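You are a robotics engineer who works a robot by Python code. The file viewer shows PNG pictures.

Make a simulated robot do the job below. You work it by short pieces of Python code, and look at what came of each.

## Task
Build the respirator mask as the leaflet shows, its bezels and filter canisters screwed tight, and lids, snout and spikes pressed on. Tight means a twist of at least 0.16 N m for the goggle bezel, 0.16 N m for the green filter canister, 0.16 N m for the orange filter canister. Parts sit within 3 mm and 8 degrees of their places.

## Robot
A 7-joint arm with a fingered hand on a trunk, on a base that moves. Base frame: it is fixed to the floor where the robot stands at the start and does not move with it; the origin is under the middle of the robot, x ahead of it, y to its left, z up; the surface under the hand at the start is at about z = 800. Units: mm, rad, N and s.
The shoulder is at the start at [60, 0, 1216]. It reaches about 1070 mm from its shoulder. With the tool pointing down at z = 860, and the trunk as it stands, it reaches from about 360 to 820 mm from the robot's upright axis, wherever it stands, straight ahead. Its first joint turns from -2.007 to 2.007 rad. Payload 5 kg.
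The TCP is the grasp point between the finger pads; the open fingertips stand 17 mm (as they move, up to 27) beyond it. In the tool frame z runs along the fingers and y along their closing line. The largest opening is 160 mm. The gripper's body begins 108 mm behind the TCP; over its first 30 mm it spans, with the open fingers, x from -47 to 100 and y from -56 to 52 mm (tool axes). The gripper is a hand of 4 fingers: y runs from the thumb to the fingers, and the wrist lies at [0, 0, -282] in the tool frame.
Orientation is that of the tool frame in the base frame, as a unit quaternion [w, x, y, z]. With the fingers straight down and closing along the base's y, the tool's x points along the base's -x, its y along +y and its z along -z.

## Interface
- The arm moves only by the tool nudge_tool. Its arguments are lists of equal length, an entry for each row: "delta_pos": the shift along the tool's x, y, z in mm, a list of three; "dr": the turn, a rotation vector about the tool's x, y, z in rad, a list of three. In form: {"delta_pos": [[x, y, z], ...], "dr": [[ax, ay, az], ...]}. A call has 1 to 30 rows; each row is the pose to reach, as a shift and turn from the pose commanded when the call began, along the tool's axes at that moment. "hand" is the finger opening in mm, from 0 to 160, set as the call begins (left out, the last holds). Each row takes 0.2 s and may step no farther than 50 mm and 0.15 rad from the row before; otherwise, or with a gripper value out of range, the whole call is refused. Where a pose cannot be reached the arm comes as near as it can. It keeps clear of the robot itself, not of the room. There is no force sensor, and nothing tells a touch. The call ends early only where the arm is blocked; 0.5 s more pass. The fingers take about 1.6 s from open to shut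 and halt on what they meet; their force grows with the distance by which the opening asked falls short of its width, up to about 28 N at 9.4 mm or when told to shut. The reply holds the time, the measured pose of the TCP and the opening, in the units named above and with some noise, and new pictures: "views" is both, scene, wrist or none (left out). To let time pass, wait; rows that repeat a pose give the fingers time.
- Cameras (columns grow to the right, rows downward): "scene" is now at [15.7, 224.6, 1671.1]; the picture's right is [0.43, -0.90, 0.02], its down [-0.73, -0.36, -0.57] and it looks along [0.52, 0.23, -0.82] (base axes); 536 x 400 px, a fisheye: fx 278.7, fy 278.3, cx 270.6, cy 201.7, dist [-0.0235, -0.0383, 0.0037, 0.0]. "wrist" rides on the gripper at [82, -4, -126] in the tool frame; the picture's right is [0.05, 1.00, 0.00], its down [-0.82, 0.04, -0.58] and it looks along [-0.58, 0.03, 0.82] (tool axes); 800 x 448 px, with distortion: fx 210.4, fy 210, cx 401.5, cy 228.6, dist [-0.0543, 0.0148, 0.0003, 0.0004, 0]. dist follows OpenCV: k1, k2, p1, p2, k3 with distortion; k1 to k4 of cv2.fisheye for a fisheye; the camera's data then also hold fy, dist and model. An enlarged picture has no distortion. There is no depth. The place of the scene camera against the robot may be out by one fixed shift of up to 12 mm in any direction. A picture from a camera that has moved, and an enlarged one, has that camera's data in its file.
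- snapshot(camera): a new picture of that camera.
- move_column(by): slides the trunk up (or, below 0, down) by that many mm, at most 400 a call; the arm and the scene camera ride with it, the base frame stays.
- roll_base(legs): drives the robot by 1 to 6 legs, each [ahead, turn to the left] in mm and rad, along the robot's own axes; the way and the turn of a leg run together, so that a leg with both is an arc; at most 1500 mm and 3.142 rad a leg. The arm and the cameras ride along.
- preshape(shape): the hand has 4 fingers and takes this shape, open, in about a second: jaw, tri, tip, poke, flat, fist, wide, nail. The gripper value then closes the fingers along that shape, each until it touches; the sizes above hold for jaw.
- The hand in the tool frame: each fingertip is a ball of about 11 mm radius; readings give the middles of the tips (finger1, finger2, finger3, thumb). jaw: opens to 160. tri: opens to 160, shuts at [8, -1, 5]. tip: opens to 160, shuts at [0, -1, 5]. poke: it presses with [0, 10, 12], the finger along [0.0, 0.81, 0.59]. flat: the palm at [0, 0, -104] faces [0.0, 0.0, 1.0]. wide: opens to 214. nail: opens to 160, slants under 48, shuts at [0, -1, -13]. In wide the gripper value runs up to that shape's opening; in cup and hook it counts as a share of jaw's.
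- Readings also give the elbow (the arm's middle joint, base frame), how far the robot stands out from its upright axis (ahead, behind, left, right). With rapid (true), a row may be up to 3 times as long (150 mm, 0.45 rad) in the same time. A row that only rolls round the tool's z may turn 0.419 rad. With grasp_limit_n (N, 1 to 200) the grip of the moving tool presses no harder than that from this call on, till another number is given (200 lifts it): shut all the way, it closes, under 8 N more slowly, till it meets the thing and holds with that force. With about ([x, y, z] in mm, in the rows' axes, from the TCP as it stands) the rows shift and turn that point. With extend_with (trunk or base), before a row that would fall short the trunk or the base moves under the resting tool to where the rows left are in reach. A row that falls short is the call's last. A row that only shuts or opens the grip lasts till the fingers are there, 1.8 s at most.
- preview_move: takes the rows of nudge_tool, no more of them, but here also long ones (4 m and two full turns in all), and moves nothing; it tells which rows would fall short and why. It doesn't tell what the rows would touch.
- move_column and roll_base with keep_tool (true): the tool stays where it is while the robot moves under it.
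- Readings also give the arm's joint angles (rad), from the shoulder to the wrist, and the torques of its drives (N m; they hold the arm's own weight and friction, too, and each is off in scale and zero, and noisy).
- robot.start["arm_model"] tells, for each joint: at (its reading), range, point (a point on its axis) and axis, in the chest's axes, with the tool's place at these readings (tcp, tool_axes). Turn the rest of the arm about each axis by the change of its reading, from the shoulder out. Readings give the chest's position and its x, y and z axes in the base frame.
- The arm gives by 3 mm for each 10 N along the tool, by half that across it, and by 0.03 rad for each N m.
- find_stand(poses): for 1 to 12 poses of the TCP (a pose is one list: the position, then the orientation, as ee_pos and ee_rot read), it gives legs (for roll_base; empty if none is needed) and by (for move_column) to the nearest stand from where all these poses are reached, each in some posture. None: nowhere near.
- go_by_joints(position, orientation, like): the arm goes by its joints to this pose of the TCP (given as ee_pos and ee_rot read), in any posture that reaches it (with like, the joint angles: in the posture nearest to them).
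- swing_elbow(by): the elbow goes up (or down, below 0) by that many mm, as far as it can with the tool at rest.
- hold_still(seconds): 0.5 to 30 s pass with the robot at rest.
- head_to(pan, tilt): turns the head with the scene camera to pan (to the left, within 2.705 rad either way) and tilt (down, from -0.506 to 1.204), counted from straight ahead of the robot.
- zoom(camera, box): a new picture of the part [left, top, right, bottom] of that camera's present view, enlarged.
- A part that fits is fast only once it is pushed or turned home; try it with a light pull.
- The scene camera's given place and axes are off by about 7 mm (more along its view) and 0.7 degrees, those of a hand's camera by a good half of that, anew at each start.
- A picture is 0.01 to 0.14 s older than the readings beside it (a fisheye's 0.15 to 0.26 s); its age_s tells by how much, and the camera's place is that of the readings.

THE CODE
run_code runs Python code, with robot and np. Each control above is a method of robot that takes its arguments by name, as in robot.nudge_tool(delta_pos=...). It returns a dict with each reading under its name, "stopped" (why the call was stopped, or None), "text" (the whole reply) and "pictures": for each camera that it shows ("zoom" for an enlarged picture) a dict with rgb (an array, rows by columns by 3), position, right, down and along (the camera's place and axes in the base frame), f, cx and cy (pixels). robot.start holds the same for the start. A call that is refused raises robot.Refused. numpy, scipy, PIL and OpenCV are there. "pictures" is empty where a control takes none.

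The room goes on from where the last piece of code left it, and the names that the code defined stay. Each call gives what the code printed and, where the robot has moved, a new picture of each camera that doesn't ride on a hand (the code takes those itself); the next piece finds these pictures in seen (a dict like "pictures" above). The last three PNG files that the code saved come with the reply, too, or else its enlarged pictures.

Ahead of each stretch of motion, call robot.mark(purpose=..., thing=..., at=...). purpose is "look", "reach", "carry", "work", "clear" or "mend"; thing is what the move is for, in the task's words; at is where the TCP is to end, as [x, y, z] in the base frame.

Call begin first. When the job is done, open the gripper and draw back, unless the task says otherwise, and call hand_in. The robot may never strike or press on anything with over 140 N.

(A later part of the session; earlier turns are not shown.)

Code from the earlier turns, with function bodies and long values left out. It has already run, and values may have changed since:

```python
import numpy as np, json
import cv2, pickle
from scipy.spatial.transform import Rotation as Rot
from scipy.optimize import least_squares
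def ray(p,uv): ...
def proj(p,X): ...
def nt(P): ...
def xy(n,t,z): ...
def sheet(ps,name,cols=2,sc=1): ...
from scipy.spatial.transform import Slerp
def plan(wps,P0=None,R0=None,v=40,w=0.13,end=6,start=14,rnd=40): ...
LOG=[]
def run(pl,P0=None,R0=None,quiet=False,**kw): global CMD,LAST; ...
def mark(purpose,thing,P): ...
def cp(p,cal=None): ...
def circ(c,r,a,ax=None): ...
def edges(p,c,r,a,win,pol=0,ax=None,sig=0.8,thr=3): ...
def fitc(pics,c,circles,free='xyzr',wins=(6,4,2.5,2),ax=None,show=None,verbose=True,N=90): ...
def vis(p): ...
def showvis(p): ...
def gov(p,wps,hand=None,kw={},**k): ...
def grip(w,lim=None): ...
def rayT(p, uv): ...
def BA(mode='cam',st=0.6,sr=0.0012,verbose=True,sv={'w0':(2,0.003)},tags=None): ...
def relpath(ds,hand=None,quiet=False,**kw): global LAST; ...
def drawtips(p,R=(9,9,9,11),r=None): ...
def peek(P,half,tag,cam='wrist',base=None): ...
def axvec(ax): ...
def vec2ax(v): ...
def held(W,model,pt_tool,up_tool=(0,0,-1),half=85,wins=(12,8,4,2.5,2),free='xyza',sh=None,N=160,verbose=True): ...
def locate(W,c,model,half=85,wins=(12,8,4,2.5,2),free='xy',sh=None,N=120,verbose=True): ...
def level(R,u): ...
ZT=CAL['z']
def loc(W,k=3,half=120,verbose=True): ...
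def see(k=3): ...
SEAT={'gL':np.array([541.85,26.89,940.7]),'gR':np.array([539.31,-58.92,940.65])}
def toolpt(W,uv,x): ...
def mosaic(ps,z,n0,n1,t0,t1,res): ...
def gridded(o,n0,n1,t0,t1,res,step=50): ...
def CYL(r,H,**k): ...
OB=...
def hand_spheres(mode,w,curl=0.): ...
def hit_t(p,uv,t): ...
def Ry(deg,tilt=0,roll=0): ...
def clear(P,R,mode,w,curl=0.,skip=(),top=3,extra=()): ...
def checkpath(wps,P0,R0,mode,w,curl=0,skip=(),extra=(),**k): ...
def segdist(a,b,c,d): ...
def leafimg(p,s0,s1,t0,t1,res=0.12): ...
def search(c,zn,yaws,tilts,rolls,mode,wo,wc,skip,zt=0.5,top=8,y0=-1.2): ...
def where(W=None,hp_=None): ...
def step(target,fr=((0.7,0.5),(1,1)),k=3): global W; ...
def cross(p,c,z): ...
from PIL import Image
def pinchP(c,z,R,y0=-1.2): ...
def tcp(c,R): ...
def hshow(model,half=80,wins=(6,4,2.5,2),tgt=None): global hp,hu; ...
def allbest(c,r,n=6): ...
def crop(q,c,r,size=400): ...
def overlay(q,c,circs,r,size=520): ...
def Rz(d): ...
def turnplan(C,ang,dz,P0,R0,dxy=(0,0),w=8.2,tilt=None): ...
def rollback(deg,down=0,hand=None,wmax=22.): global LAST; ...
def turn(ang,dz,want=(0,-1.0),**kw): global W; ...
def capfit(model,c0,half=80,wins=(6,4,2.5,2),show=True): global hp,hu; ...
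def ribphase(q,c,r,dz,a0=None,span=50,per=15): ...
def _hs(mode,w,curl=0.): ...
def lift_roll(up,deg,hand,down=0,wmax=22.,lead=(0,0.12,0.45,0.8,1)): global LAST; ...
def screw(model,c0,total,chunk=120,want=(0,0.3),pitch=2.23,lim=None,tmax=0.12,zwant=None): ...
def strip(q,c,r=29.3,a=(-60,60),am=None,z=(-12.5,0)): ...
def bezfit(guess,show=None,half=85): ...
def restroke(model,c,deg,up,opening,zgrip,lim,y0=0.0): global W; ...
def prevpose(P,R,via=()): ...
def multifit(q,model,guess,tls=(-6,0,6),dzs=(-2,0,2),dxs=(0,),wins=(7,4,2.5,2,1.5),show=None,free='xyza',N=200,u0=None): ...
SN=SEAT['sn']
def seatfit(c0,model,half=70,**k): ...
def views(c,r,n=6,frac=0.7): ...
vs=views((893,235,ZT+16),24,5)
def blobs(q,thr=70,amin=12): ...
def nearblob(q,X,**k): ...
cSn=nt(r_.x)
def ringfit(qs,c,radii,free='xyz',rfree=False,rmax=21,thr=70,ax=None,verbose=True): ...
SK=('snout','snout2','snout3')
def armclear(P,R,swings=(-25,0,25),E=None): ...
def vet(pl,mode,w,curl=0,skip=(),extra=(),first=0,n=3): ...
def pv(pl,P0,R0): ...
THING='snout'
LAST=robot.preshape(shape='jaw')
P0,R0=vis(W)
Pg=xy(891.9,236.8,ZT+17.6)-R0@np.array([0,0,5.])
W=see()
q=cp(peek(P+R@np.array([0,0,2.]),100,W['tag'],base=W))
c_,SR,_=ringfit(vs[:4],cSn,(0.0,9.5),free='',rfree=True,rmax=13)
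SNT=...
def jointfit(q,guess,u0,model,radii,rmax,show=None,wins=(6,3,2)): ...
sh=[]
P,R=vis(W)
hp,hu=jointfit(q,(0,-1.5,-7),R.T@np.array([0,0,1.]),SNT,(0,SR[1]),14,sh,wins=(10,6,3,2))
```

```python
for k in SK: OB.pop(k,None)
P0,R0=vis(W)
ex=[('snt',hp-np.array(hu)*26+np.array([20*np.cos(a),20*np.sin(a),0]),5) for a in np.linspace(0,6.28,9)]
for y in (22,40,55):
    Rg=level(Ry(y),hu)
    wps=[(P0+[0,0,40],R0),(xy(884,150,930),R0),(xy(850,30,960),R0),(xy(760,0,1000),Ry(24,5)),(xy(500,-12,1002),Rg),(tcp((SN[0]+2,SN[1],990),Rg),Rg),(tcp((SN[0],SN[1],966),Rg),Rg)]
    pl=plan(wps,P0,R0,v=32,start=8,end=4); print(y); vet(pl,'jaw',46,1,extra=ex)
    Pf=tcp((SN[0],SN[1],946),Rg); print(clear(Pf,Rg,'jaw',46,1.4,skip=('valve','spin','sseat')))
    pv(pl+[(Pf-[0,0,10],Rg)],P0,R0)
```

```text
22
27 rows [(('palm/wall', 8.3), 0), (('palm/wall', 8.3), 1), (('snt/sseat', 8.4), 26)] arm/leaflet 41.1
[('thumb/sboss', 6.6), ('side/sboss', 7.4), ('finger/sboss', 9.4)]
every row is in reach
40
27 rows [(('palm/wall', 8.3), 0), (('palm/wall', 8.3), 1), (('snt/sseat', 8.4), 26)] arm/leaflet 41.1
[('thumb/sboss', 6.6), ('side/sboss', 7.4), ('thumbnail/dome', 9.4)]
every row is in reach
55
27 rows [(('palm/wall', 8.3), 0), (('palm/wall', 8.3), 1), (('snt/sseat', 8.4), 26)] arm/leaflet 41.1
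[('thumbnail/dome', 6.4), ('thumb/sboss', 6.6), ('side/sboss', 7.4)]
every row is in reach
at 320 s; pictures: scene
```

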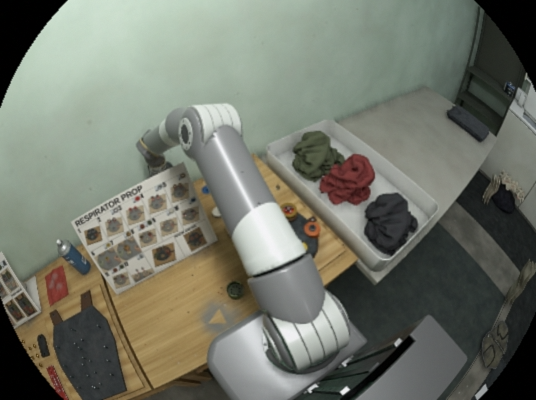

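```python
Rg=level(Ry(38),hu)
wps=[(P0+[0,0,40],R0),(xy(884,150,930),R0),(xy(850,30,960),R0),(xy(760,0,1000),Ry(24,5)),(xy(500,-12,1002),Rg),(tcp((SN[0]+2,SN[1],990),Rg),Rg),(tcp((SN[0],SN[1],968),Rg),Rg)]
pl=plan(wps,P0,R0,v=34,start=8,end=4)
run(pl,P0,R0)
W=see()
P,R=vis(W); q=cp(peek(P+R@np.array([0,0,8.]),100,W['tag'],base=W))
sh=[]; hp,hu=jointfit(q,hp,hu,SNT,(0,SR[1]),14,sh,wins=(10,6,3,2)); print(where()-SN)
sheet(sh,'a.png',1,2)
```

```text
t 325.8 ntz [415.4 -10.8 961. ] yaw 37.6 zax [  56.  110. -992.] grip 29.7 tips [[29.7, 15.4, 5.9], [0.3, 31.8, 7.0], [-29.5, 4.8, 6.3], [-0.6, -35.5, 4.3]] 
   q [1.653, 0.375, 0.88, 2.463, -0.51, 0.586, -2.882] tau [-1.43, -14.69, 4.2, -5.08, -0.08, -0.04, -0.04] trunk [-825.0, 165.0] stopped None
loc 10 specks, good 10 shift [-0.2 -0.   0.1] [-0.5 -0.2 -0.5] sd [0.21, 0.25, 0.24]
vis ntz [414.6 -10.  960.9] yaw 37.7 zax [  56.  108. -993.]
holes 7 res [0.37, 0.42, -0.01, 0.36, 0.09, -0.22, -0.2] edges 135 inl 0.82 tilt [2.1 0.4]
centre [415.62, -10.23, 966.7] in tool [-1.3, -0.5, -5.71] [-0.143, 0.034, -0.989]
[ 0.9  1.8 42.4]
at 326 s; pictures: scene, a.png
```

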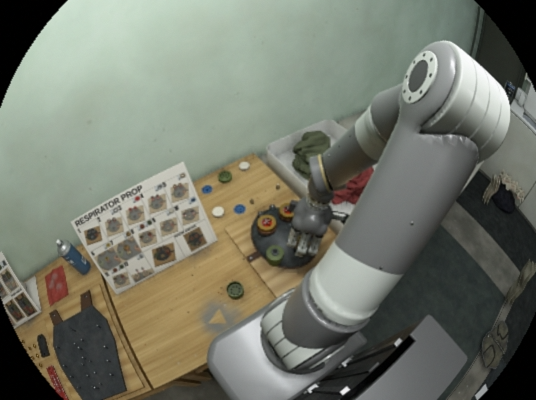

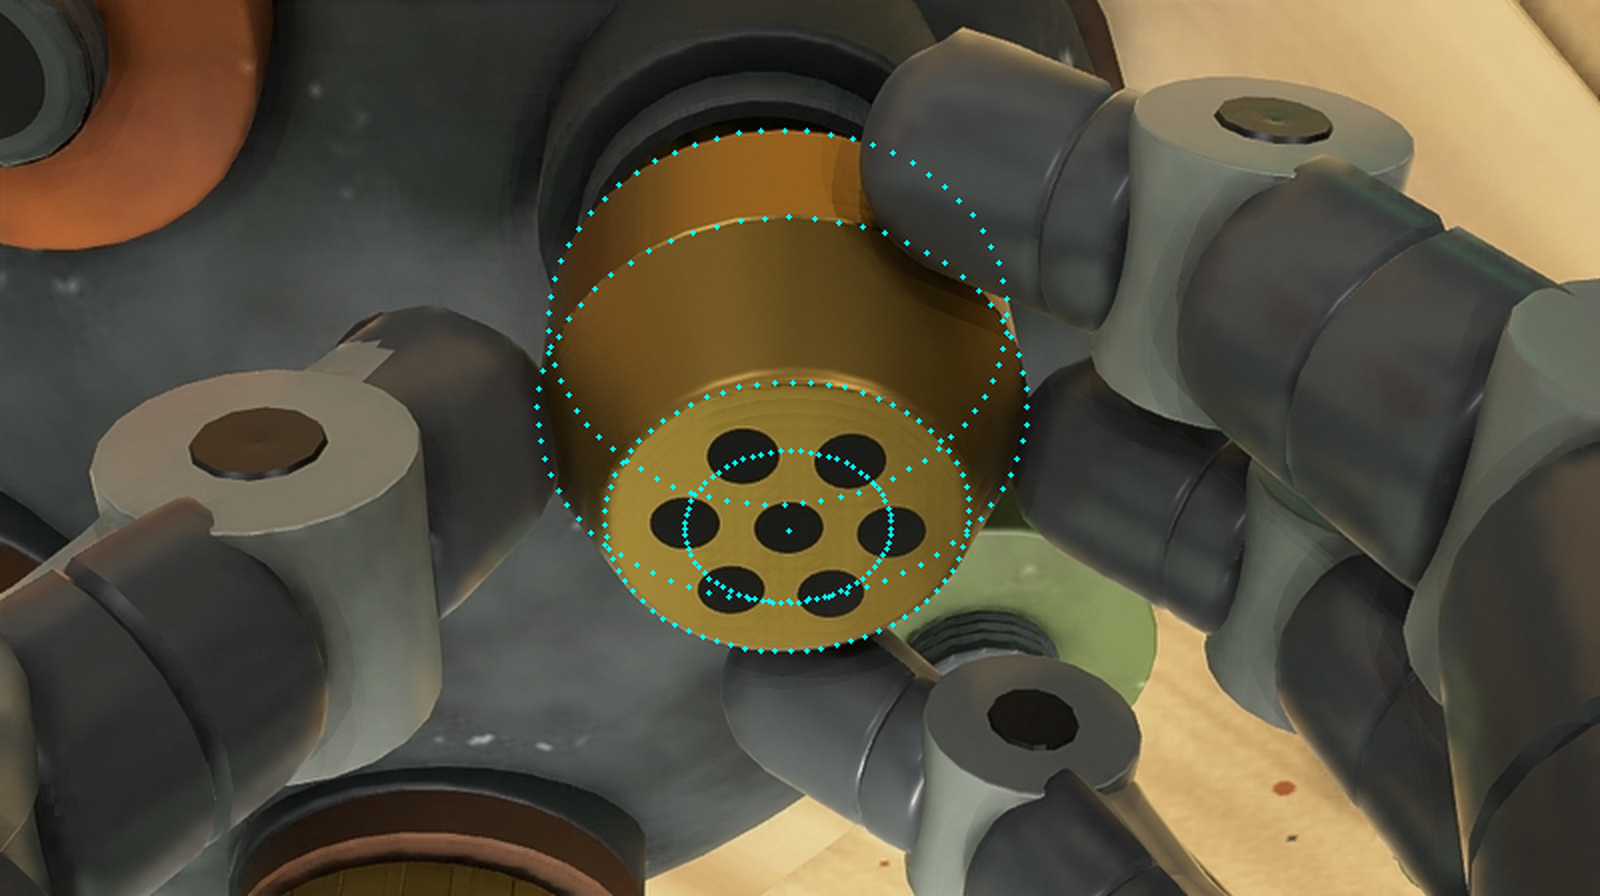

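```python
SNT2=[dict(r=23.95,dz=-14.75,arc='near',w=66,thr=2),dict(r=23.91,dz=-30.13,arc='near',w=60,thr=2)]
q=cp(peek(P+R@np.array([0,0,4.]),75,W['tag'],base=W))
for g,u in ((hp,hu),((-0.75,-0.38,-6.01),(-0.112,0.048,-0.993))):
    sh=[]; a,u=jointfit(q,g,u,SNT2,(0,SR[1]),14,sh,wins=(8,5,3,2,2)); print('bottom',(nt(P+R@(a-30.13*u))-SN).round(2))
sheet(sh,'a.png',1,2)
print(seatfit(SN,[dict(r=17.9,dz=0,arc='near',w=35),dict(r=24.3,dz=-6,arc='near',w=60)]))
```

```text
holes 7 res [0.36, 0.47, 0.03, 0.28, 0.1, 0.0, -0.03] edges 64 inl 0.73 tilt [3.  0.4]
centre [415.78, -10.04, 966.35] in tool [-1.5, -0.46, -5.33] [-0.156, 0.025, -0.987]
bottom [-0.5  1.8 12. ]
holes 7 res [0.36, 0.47, 0.03, 0.28, 0.1, 0.0, -0.03] edges 64 inl 0.73 tilt [3.  0.4]
centre [415.78, -10.04, 966.35] in tool [-1.5, -0.46, -5.33] [-0.156, 0.025, -0.987]
bottom [-0.5  1.8 12. ]
centre [414.95, -11.61, 924.3] r,dz [(17.9, 0.0), (24.3, -6.0)]  n 61 inl 0.77 mad 0.37
[414.9 -11.6 924.3]
at 326 s; pictures: a.png
```

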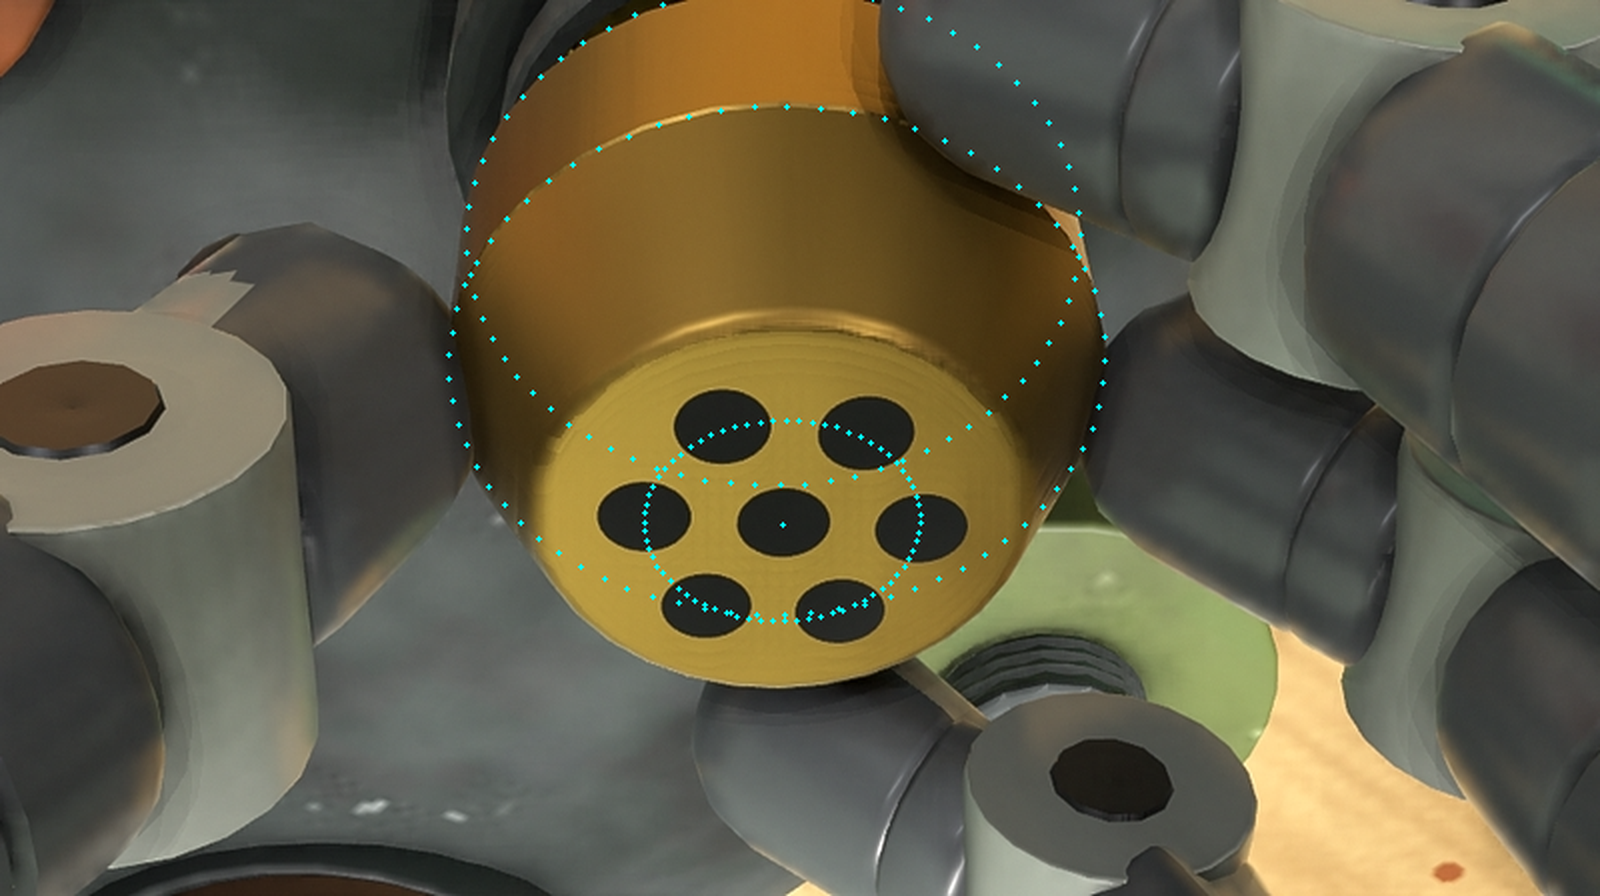

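```python
def subblobs(q,thr=70):
    g=q['rgb'].astype(float); m=((g.max(2)<thr)&(np.ptp(g,axis=2)<22)).astype(np.uint8)
    n,lab,st,cen=cv2.connectedComponentsWithStats(m); out=[]; lum=g[...,:2].mean(2)
    for i in range(1,n):
        if not 12<st[i,4]<9000: continue
        mk=(lab==i).astype(np.uint8); d1=cv2.dilate(mk,np.ones((7,7),np.uint8)); d2=cv2.dilate(mk,np.ones((11,11),np.uint8))
        bg=np.median(lum[(d2>0)&(d1==0)]); fg=np.median(lum[mk>0])
        if bg-fg<15: continue
        w=np.clip((bg-lum)/(bg-fg),0,1)*d1; w=np.clip((w-0.2)/0.6,0,1); yy,xx=np.nonzero(w)
        ww=w[yy,xx]; c=np.array([(xx*ww).sum(),(yy*ww).sum()])/ww.sum()
        cov=np.cov(np.c_[xx,yy].T,aweights=ww); fill=ww.sum()/(4*np.pi*np.sqrt(max(np.linalg.det(cov),1e-9)))
        if fill>0.96: out.append(c)
    return out
def holepose(q,guess,u0,rings,rmax,verbose=True):
    """rings: (radius,count); each ring's turn is free"""
    P,R=vis(W); c=nt(P+R@np.array(guess,float)); ax=vec2ax(R@np.array(u0,float)); o=q['position']; B=[]
    for b in subblobs(q):
        d=ray(q,b)[0]; nr=axvec(ax); X=o+d*((xy(*c)-o)@nr)/(d@nr)
        if np.linalg.norm(X-xy(*c))<rmax: B.append((b,nt(X)-c))
    XY=np.array([x[1][:2] for x in B]); rr=np.array([r for r,_ in rings])
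    s=least_squares(lambda x:[min(np.linalg.norm(p-x)-rr,key=abs) for p in XY],np.zeros(2),loss='soft_l1',f_scale=0.5); XY=XY-s.x; c=c+np.r_[s.x,0]
    k=[int(np.argmin(abs(np.linalg.norm(p)-rr))) for p in XY]; an=np.arctan2(XY[:,1],XY[:,0]); ph=[]; A=np.zeros(len(B))
    for j,(r,m) in enumerate(rings):
        I=[i for i in range(len(B)) if k[i]==j]; p0=np.angle(np.exp(1j*m*an[I]).sum())/m if I else 0; ph.append(p0)
        for i in I: A[i]=p0+np.round((an[i]-p0)*m/2/np.pi)*2*np.pi/m
    def f(x):
        c2=c+x[:3]; a2=ax+x[3:5]/50
        return np.concatenate([proj(q,circ(xy(*c2),rr[k[i]],np.array([A[i]+x[5+k[i]]/10]),a2))[0]-B[i][0] for i in range(len(B))]+[x[5:]*1e-3])
    s=least_squares(f,np.zeros(5+len(rings)),loss='soft_l1',f_scale=0.5); c=c+s.x[:3]; ax=ax+s.x[3:5]/50
    a,u=R.T@(xy(*c)-P),R.T@axvec(ax)
    if verbose: print('holes',len(B),'rms px %.2f'%np.sqrt((s.fun**2).mean()),'centre',c.round(2).tolist(),'tilt',np.degrees(ax).round(2).tolist(),'in tool',a.round(2).tolist(),u.round(3).tolist())
    return a,u
SRING=[(0,1),(9.48,6)]
for hf in (75,50,35):
    q=cp(peek(P+R@np.array([-1,0,-5.]),hf,W['tag'],base=W)); a,u=holepose(q,hp,hu,SRING,14); print('bottom',(nt(P+R@(a-30.13*u))-SN).round(2))
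```

```text
holes 7 rms px 0.02 centre [415.03, -10.65, 967.16] tilt [1.7, 0.24] in tool [-0.64, -0.45, -6.24] [-0.136, 0.037, -0.99]
bottom [-0.6  1.3 12.7]
holes 7 rms px 0.01 centre [415.01, -10.63, 967.24] tilt [1.65, 0.2] in tool [-0.63, -0.42, -6.32] [-0.135, 0.036, -0.99]
bottom [-0.6  1.3 12.8]
holes 7 rms px 0.02 centre [414.98, -10.63, 967.27] tilt [1.65, 0.21] in tool [-0.62, -0.4, -6.36] [-0.135, 0.037, -0.99]
bottom [-0.6  1.3 12.8]
at 326 s; pictures: 976_zoom.png, 977_zoom.png, 978_zoom.png
```

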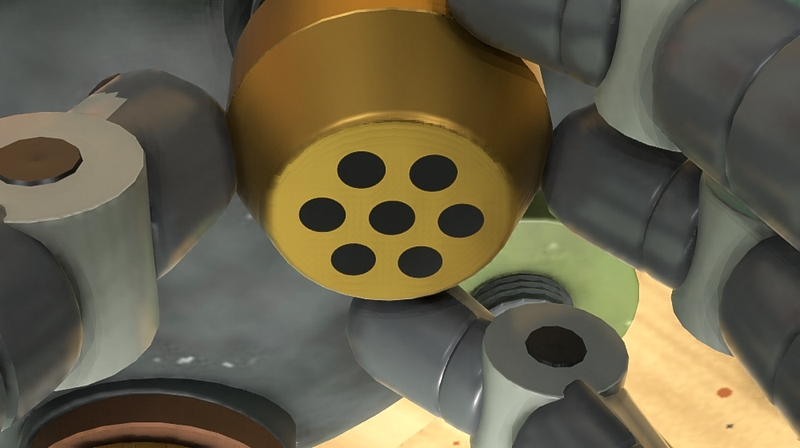

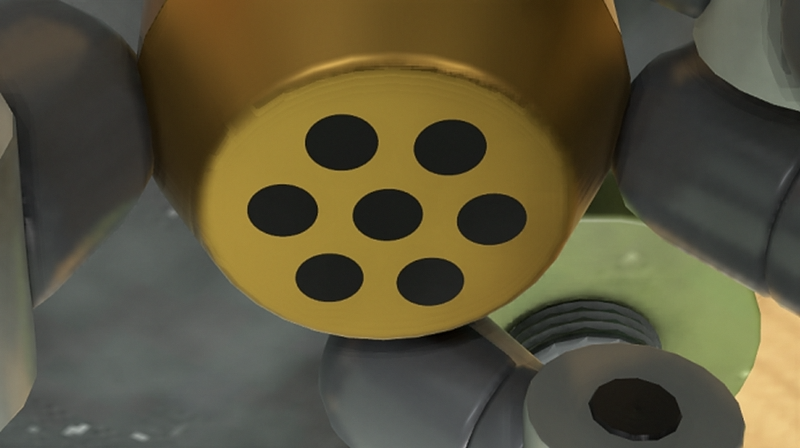

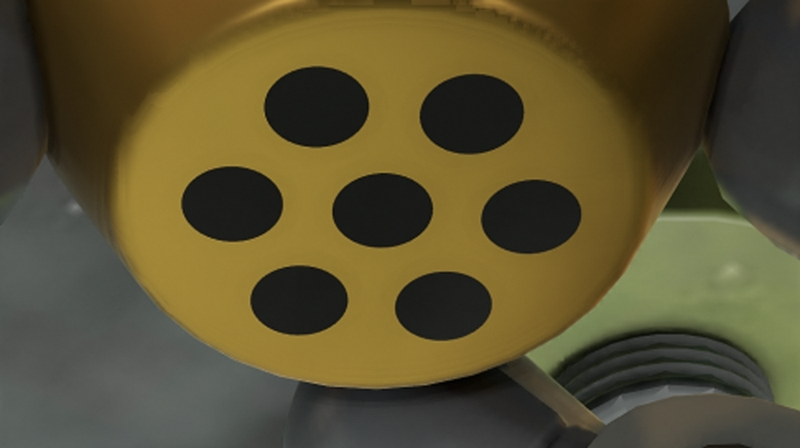

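```python
hp,hu=a,u; SN=np.array([414.78,-11.95,924.3]); SEAT['sn']=SN
P0,R0=vis(W); Rg=level(R0,hu)
gov(W,[(tcp((SN[0],SN[1],957),Rg),Rg)],v=4,start=4,end=3)
W=see()
def snoutpose():
    global hp,hu
    P,R=vis(W); q=cp(peek(P+R@hp,50,W['tag'],base=W)); hp,hu=holepose(q,hp,hu,SRING,14); b=nt(P+R@(hp-30.13*hu))-SN; print('bottom',b.round(2)); return b
b=snoutpose()
P,R=vis(W); q=cp(peek(xy(*SN)+[0,0,10],90,W['tag'],base=W)); Image.fromarray(q['rgb']).resize((1600,896),Image.LANCZOS).save('a.png')
```

```text
t 326.7 ntz [414.  -12.2 949.8] yaw 38.1 zax [  84.  120. -989.] grip 29.7 tips [[29.7, 15.4, 5.9], [0.3, 31.8, 7.0], [-29.5, 4.8, 6.3], [-0.6, -35.5, 4.3]] 
   q [1.665, 0.414, 0.862, 2.471, -0.518, 0.531, -2.887] tau [-0.71, -16.41, 4.92, -4.38, 0.08, -0.04, -0.11] trunk [-825.0, 165.0] stopped None
loc 3 specks, good 3 shift [ 0.5  0.1 -1.1] [-0.7  0.5  0.3] sd [0.45, 0.57, 0.58]
vis ntz [414.  -11.5 950.1] yaw 38.0 zax [  87.  117. -989.]
holes 7 rms px 0.01 centre [414.23, -12.21, 956.39] tilt [-0.22, -0.29] in tool [-0.64, -0.41, -6.3] [-0.135, 0.037, -0.99]
bottom [-0.4 -0.1  2. ]
at 327 s; pictures: scene, a.png
```

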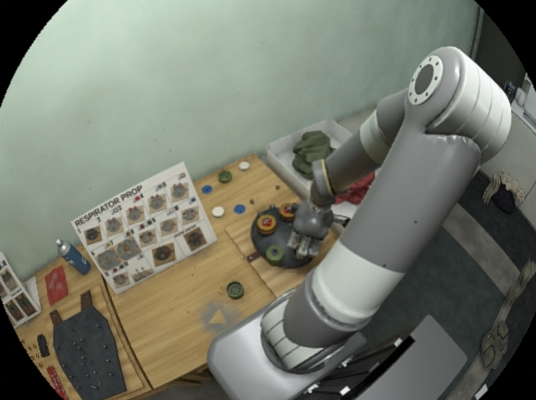

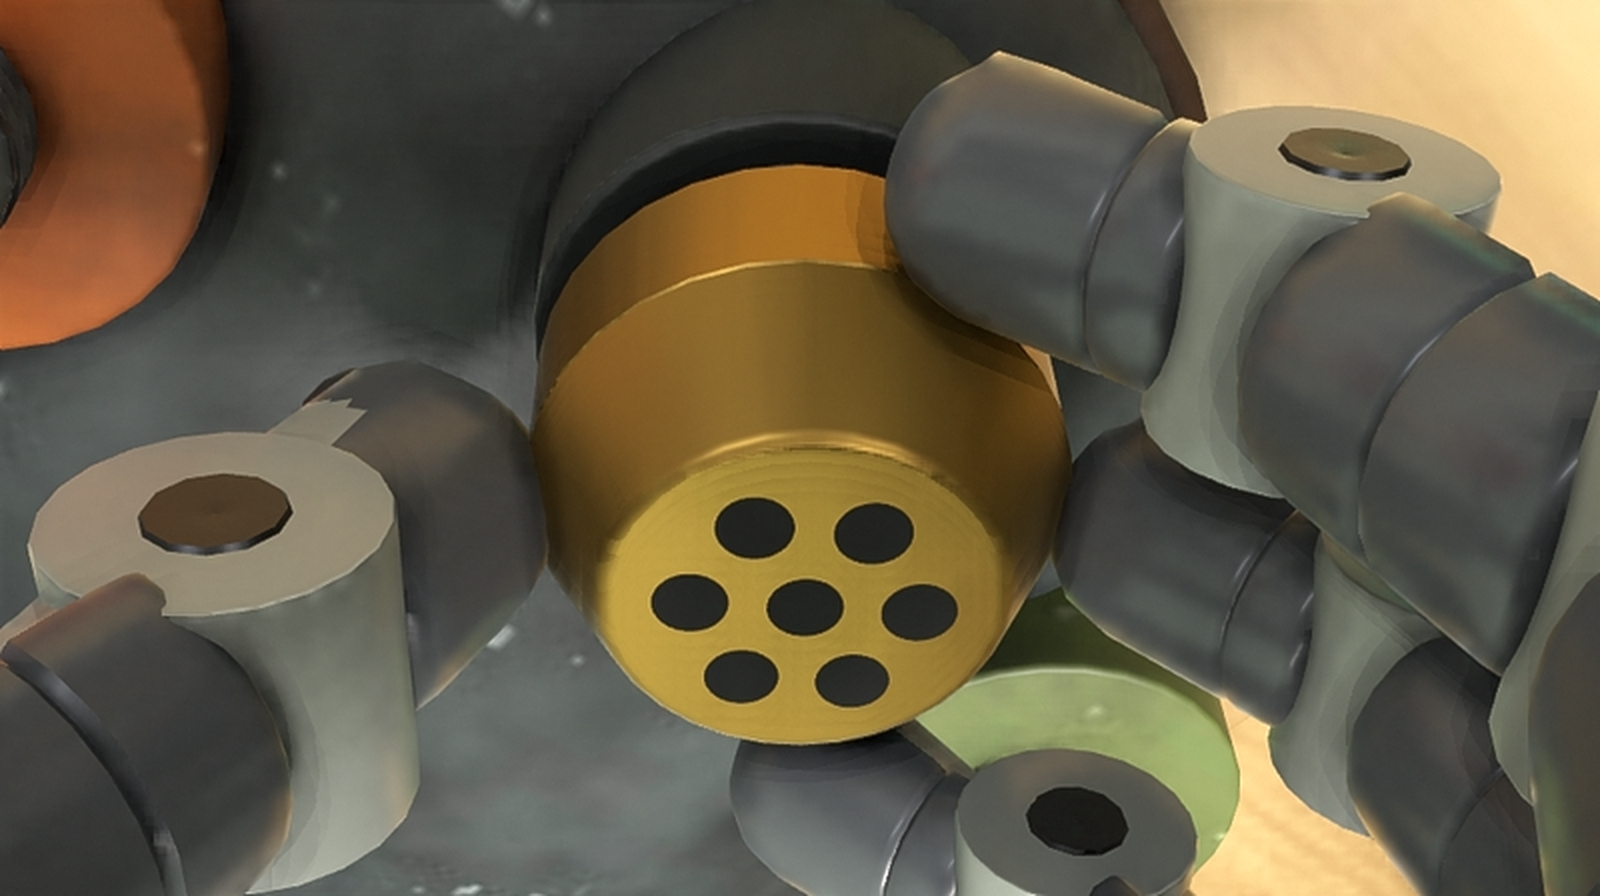

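```python
AM=robot.start['arm_model']
def fk(r):
    q=np.array(r['joint angles'])-np.array(AM['at']); Rm=np.eye(3); tm=np.zeros(3); out=[]
    for i in range(7):
        a=Rm@np.array(AM['axis'][i]); p=Rm@np.array(AM['point'][i])+tm; Ri=Rot.from_rotvec(a*q[i]).as_matrix()
        Rm,tm=Ri@Rm,Ri@(tm-p)+p; out.append((a,p/1000,Rm.copy()))
    return out,(Rm@np.array(AM['tcp'])+tm)/1000
def regress(r):
    J,tc=fk(r); Y=np.zeros((7,28+7)); g=np.array([0,0,9.81])
    for j in range(7):
        for i in range(j,7):
            a,p,_=J[j]; Y[j,4*i]=a@np.cross(J[i][1]-p,g)
            for k in range(3): Y[j,4*i+1+k]=a@np.cross(J[i][2][:,k],g)
        Y[j,28+j]=1
    return Y
L_=[r for r in LOG if 'joint angles' in r]
Ys=np.array([regress(r) for r in L_]); Ts=np.array([r['joint torques'] for r in L_]); sg=np.array([.3,.4,.25,.25,.07,.07,.04])
def gfit(x): return ((Ys@x[:35])*(1+x[35:])-Ts)/sg
x0=np.r_[np.linalg.lstsq((Ys/sg[:,None]).reshape(-1,35),(Ts/sg).ravel(),rcond=1e-6)[0],np.zeros(7)]
s=least_squares(lambda x:np.r_[gfit(x).ravel(),x[35:]/0.08,(x[:35]-x0[:35])*0.02],x0,loss='cauchy'); GX=s.x
print(np.median(abs(gfit(GX)),axis=0).round(2),GX[35:].round(3),GX[28:35].round(2))
def force(r=None,show=True):
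    """force that the tool puts on the world, in n,t,z, and twist about the tool axis"""
    r=r or LAST; J,tc=fk(r); d=np.array(r['joint torques'])/(1+GX[35:])-regress(r)@GX[:35]
    A=np.array([np.r_[np.cross(a,tc-p),a@J[6][0]] for a,p,_ in J]); x=np.linalg.lstsq(A/sg[:,None],d/sg,rcond=None)[0]
    F=nt(np.array(r['chest axes']).T@x[:3])
    if show: print('   force on world',F.round(1).tolist(),'twist %.2f'%x[3])
    return F,x[3]
for r in L_[-50:]:
    F,tw=force(r,False); print(r['t'],F.round(1).tolist(),round(tw,2),end=' | ')
```

```text
[0.9 1.1 0.7 0.8 0.9 1.  0.7] [-0.   0.2  0.  -0.  -0.   0.   0. ] [-1.4  5.   0.9  0.3 -0.1 -0.3 -0.1]
204.4 [-3.9, 1.8, 2.0] 0.27 | 211.6 [-0.3, -0.2, -0.4] -0.03 | 212.5 [-0.0, 0.0, 1.3] 0.01 | 215.6 [0.3, 0.3, -0.7] 0.02 | 216.5 [-0.7, -0.1, 2.3] -0.05 | 218.5 [-0.2, 0.4, 0.7] 0.02 | 222.4 [0.2, 0.4, 0.1] 0.05 | 223.4 [-0.0, 0.2, 0.2] -0.03 | 224.4 [-0.1, -0.4, -0.7] -0.03 | 227.4 [0.6, 0.2, -3.3] 0.0 | 230.6 [1.8, 2.1, -5.8] 0.0 | 235.5 [-0.2, 0.1, 1.6] 0.04 | 236.4 [-0.3, 0.2, 1.0] -0.0 | 237.9 [0.1, -0.8, -0.9] 0.03 | 239.8 [0.8, -0.5, -0.1] -0.02 | 243.3 [0.5, 1.0, 0.5] -0.0 | 246.9 [4.1, 1.4, -1.4] 0.05 | 250.4 [1.1, 0.4, -2.9] 0.05 | 256.6 [-0.1, -0.0, 0.2] 0.05 | 257.8 [0.2, -0.2, -1.0] 0.01 | 258.9 [0.3, -0.1, -0.8] 0.0 | 262.4 [-0.8, 1.1, -1.3] -0.01 | 265.8 [-2.8, 1.2, 0.8] 0.09 | 269.4 [0.0, 0.3, -3.3] 0.07 | 275.3 [0.0, -0.6, -1.7] -0.02 | 276.6 [0.0, -0.4, -0.0] 0.03 | 277.7 [-0.1, 0.1, -0.1] 0.02 | 281.0 [3.4, 0.4, 0.2] 0.05 | 284.3 [-1.8, -4.5, 0.5] 0.3 | 285.2 [-1.5, -4.4, -0.2] 0.37 | 286.2 [-6.5, -5.3, 1.1] 0.26 | 292.3 [0.0, -0.2, -0.0] 0.02 | 293.2 [-0.2, 0.0, 0.4] -0.01 | 295.9 [-0.2, -0.0, 0.6] -0.0 | 296.9 [0.0, -0.0, 0.4] -0.01 | 298.4 [-0.5, 0.1, -1.2] -0.06 | 299.7 [-0.2, -0.4, 0.6] -0.04 | 303.4 [0.0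, -0.1, -1.1] 0.01 | 304.2 [-0.2, -0.6, -1.2] 0.01 | 305.1 [0.1, -0.3, 1.7] -0.0 | 305.9 [-0.3, -0.2, -0.4] 0.0 | 307.4 [0.1, 0.1, 0.2] 0.0 | 311.5 [-0.3, 0.1, 0.6] 0.03 | 312.4 [0.0, -0.1, -0.3] -0.02 | 314.7 [0.0, 0.0, 0.4] -0.05 | 316.1 [-0.1, -0.2, -1.8] -0.02 | 317.2 [0.5, -1.1, -2.2] -0.1 | 320.2 [-0.3, -0.3, 0.7] -0.05 | 325.8 [0.2, -0.5, -0.7] -0.0 | 326.7 [0.0, 0.0, 2.1] -0.05 |
at 327 s; pictures: none, as the robot has not moved
```

```python
mark('work',THING,vis(W)[0]-[0,0,8])
relpath([(0.4,0.1,-z) for z in (1.5,3.5,6,8.5)]); force()
W=see(); b=snoutpose()
P,R=vis(W); q=cp(peek(xy(*SN)+[0,0,6],90,W['tag'],base=W)); Image.fromarray(q['rgb']).resize((1600,896),Image.LANCZOS).save('a.png')
```

```text
t 328.0 ntz [415.4 -13.5 945. ] yaw 38.2 zax [  86.  119. -989.] grip 30.2 tips [[29.3, 13.1, 6.0], [-0.8, 31.3, 5.8], [-29.6, 2.9, 5.4], [-0.6, -35.5, 4.3]] 
   q [1.639, 0.431, 0.834, 2.466, -0.538, 0.518, -2.866] tau [-0.51, -14.26, 3.83, -2.67, -0.14, 0.44, -0.12] trunk [-825.0, 165.0] stopped None
   force on world [-1.8, 0.6, -4.7] twist -0.06
loc 5 specks, good 5 shift [ 0.3 -0.9  0. ] [-1.1 -0.4  0. ] sd [0.22, 0.34, 0.28]
vis ntz [415.1 -12.8 944. ] yaw 38.2 zax [  86.  119. -989.]
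holes 7 rms px 0.01 centre [417.21, -15.19, 952.17] tilt [4.33, -4.93] in tool [-1.36, -2.8, -8.17] [-0.147, -0.073, -0.986]
bottom [ 0.2 -0.7 -2.1]
at 328 s; pictures: scene, a.png
```

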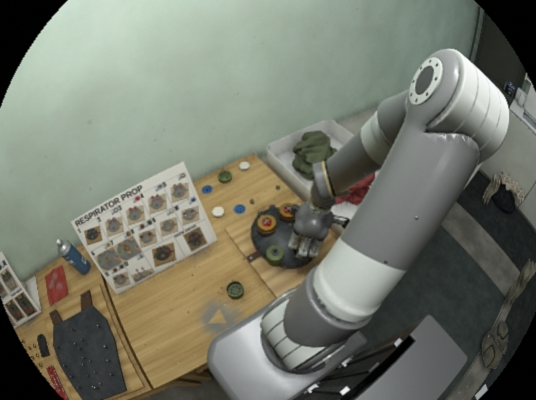

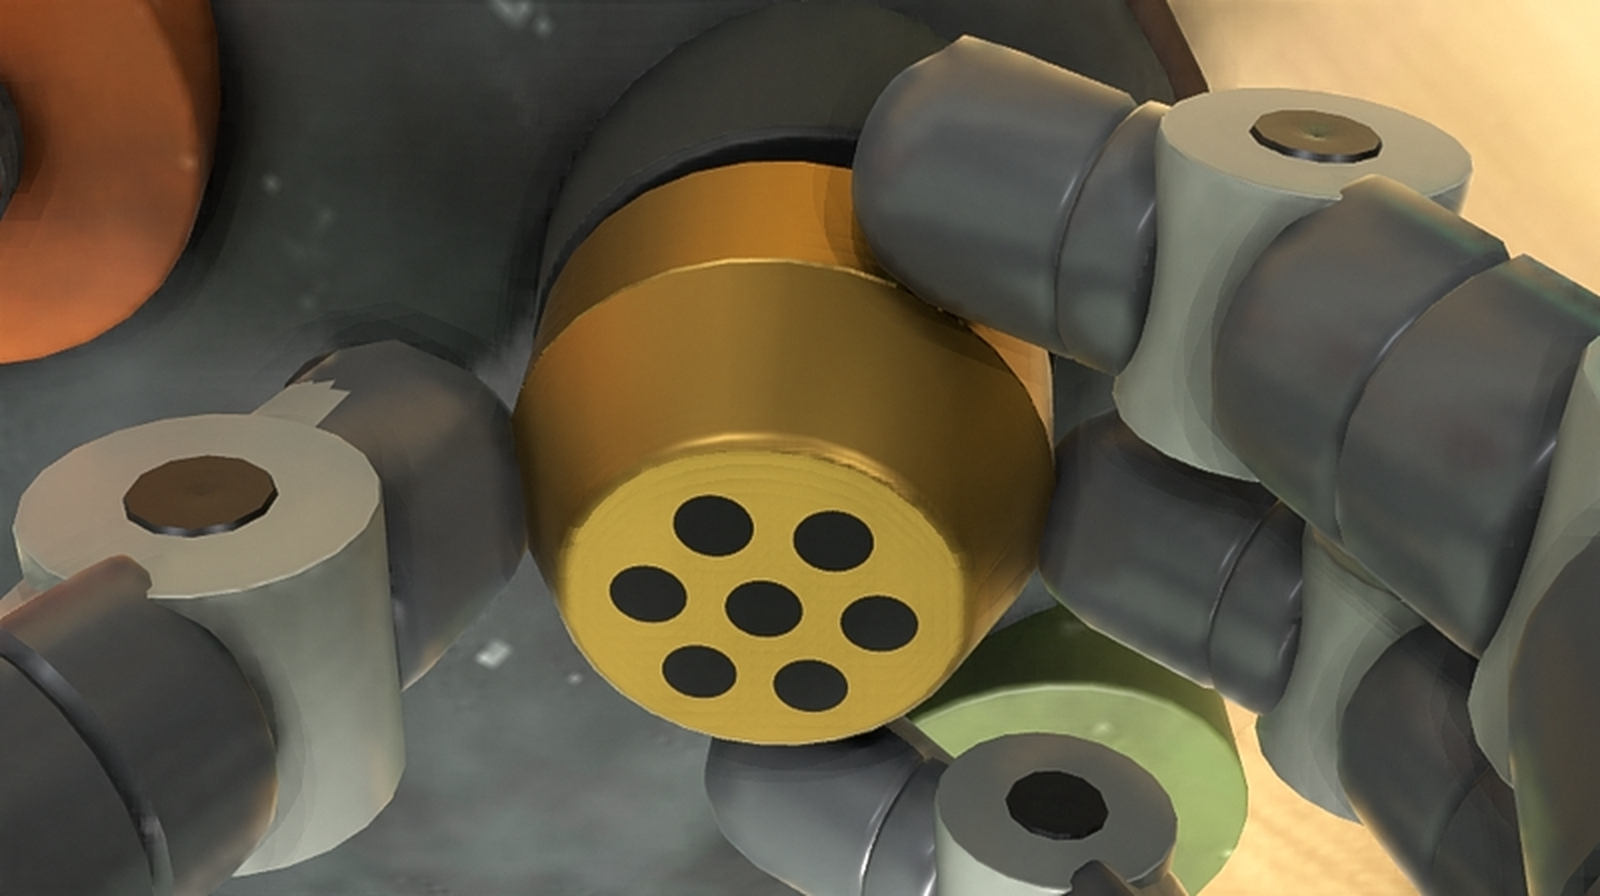

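```python
P0,R0=vis(W); Rg=level(R0,hu); hb=hp-30.13*hu
B0=P0+R0@hb; B1_=xy(SN[0]-0.1,SN[1]-0.15,SN[2]+0.6)   # the arm is sprung about 2 mm, so this is about 1.4 mm into the seat
sl=Slerp([0,1],Rot.from_matrix([R0,Rg]))
pl=[]
for f,g in ((0.1,0.5),(0.35,0.9),(0.65,1),(0.9,1),(1,1)):
    R=sl(f).as_matrix(); pl.append((B0+(B1_-B0)*g-R@hb,R))
print(clear(pl[-1][0]-[0,0,8],Rg,'jaw',46,1.4,skip=('valve','spin','sseat')))
if pv(pl+[(pl[-1][0]-[0,0,14],Rg)],P0,R0):
    mark('mend',THING,pl[-1][0])
    run(pl,P0,R0); force()
    W=see(); b=snoutpose()
    q=cp(peek(xy(*SN)+[0,0,6],90,W['tag'],base=W)); Image.fromarray(q['rgb']).resize((1600,896),Image.LANCZOS).save('a.png')
```

```text
[('side/sboss', 4.1), ('finger/sboss', 5.3), ('thumb/sboss', 8.7)]
every row is in reach
t 329.6 ntz [413.  -11.1 945.2] yaw 38.0 zax [ 155.   37. -987.] grip 29.8 tips [[30.4, 13.5, 5.9], [0.1, 32.9, 6.0], [-29.7, 4.6, 6.6], [0.4, -34.0, 4.3]] 
   q [1.656, 0.36, 0.836, 2.56, -0.522, 0.333, -2.8] tau [-1.45, -14.19, 3.88, -4.63, -0.1, -0.13, -0.05] trunk [-825.0, 165.0] stopped None
   force on world [-0.2, -0.3, 1.3] twist -0.00
loc: only 0 specks
vis ntz [413.8 -11.5 943.2] yaw 38.2 zax [ 155.   34. -987.]
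holes 7 rms px 0.01 centre [414.22, -11.29, 950.75] tilt [-1.1, 3.33] in tool [-1.47, -0.63, -7.34] [-0.163, -0.013, -0.987]
bottom [ 0.  -1.1 -3.6]
at 330 s; pictures: scene, a.png
```

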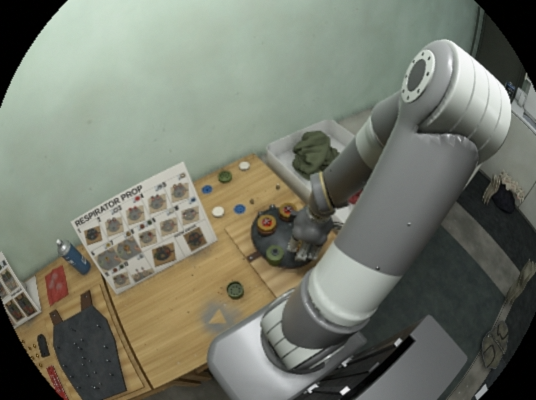

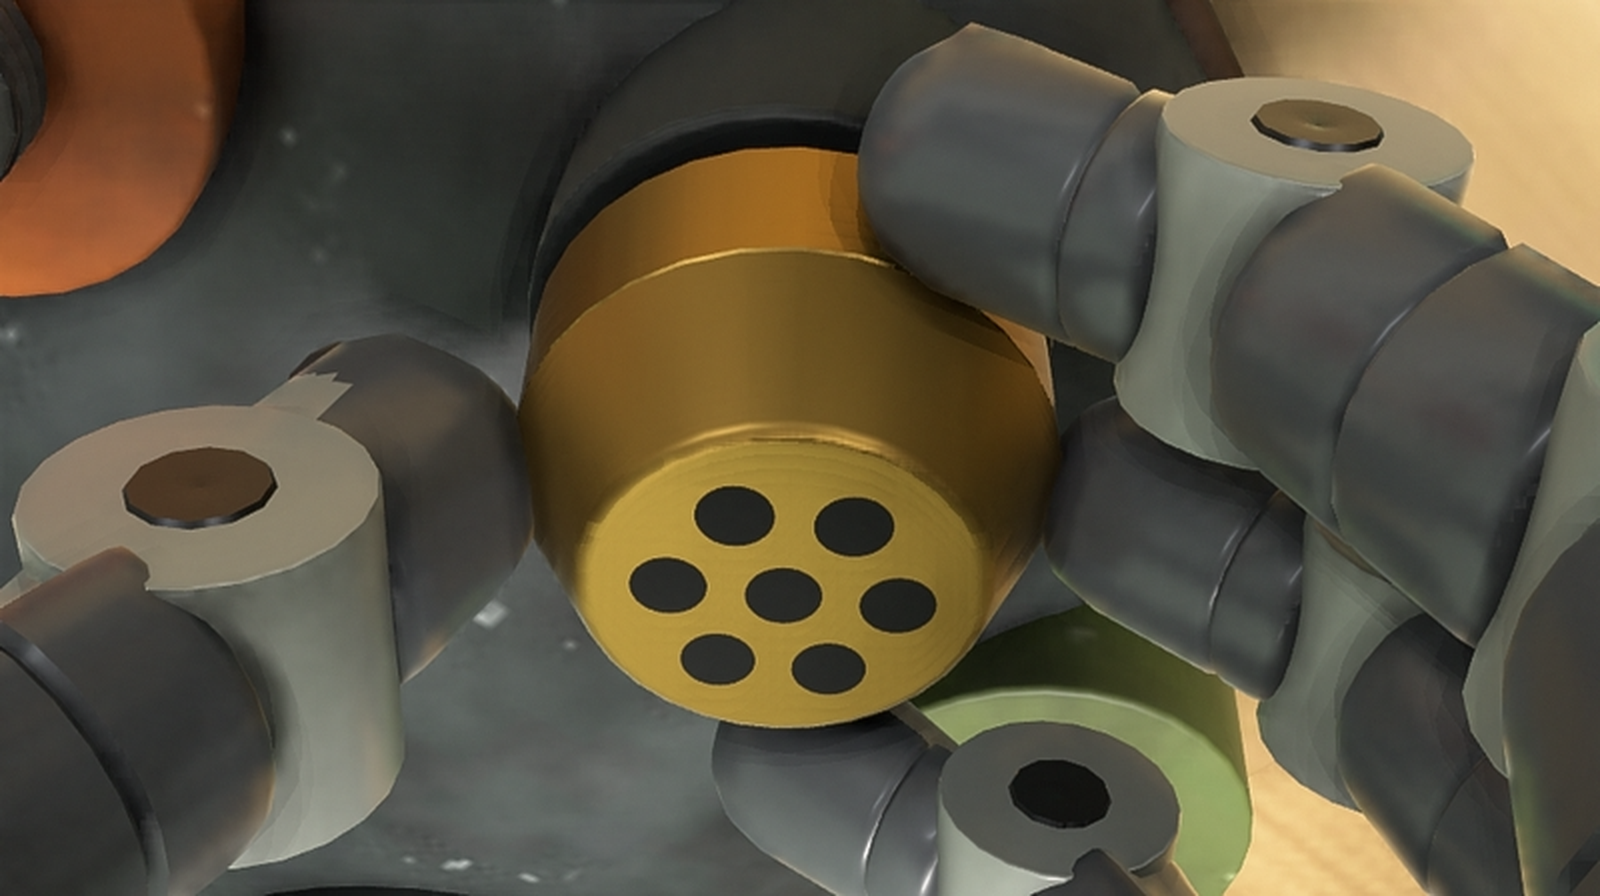

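```python
vgb=views((452,61.5,914),26,6,0.6); vob=views((447.7,-88,914),26,6,0.6)
ims=[overlay(q,(452,61.5,914),[(26,913),(11,921.3),(8,921.3)],32,400) for q in vgb]+[np.zeros((400,400,3),np.uint8)]*(6-len(vgb))+[overlay(q,(447.7,-88,914),[(26,913),(11,921.3),(8,921.3)],32,400) for q in vob]
sheet(ims,'a.png',6,0.8)
```

```text
[(367, 'w83', [512.0, -53.0, 1092.0]), (307, 'w13', [462.0, 14.0, 1092.0]), (217, 'w46', [439.0, 195.0, 1014.0]), (124, 'w0', [345.0, -317.0, 1292.0])]
[(407, 'w57', [479.0, -0.0, 1074.0]), (297, 'w19', [529.0, 29.0, 1086.0]), (96, 'w0', [345.0, -317.0, 1292.0])]
at 330 s; pictures: a.png
```

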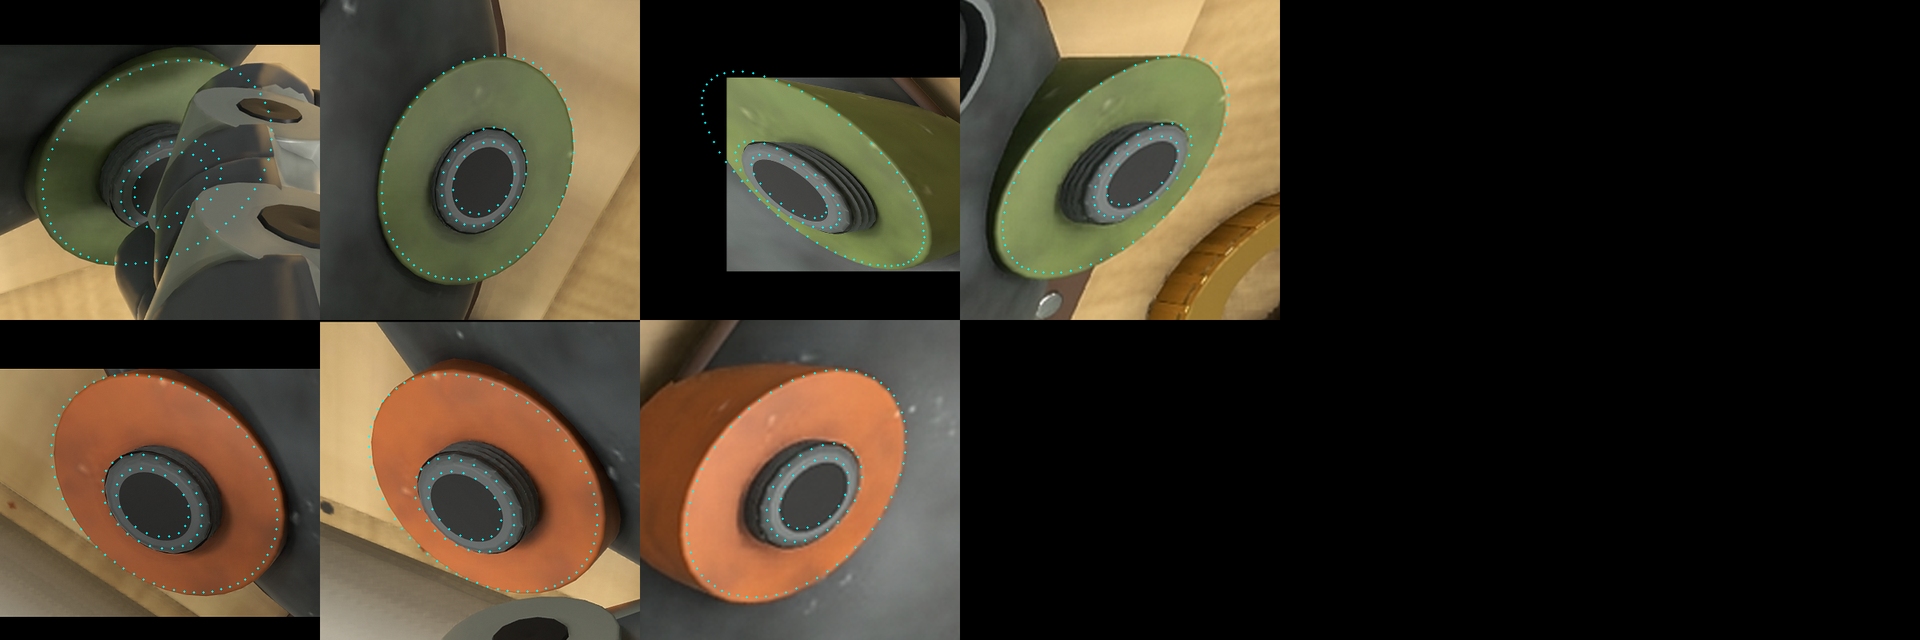

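```python
sh=[]
NIPM=[dict(r=7.5,dz=0,arc='all'),dict(r=26,dz=-9.5,fz=True,arc='far',w=85)]
cGN,csg,_=fitc(vgb[1:],(452,61.5,921.3),NIPM,free='xyzr',wins=(7,4,2.5,2),show=sh)
cON,cso,_=fitc(vob,(447.7,-88,921.3),NIPM,free='xyzr',wins=(7,4,2.5,2),show=sh)
sheet(sh,'a.png',6,0.6)
Image.fromarray(W['rgb']).resize((1600,896),Image.LANCZOS).save('b.png')
```

```text
centre [453.05, 61.5, 921.79] r,dz [(7.96, 0.0), (26.7, -9.57)]  n 380 inl 0.99 mad 0.13
centre [448.58, -88.22, 921.68] r,dz [(7.97, 0.0), (26.71, -9.6)]  n 391 inl 0.81 mad 0.18
at 330 s; pictures: a.png, b.png
```

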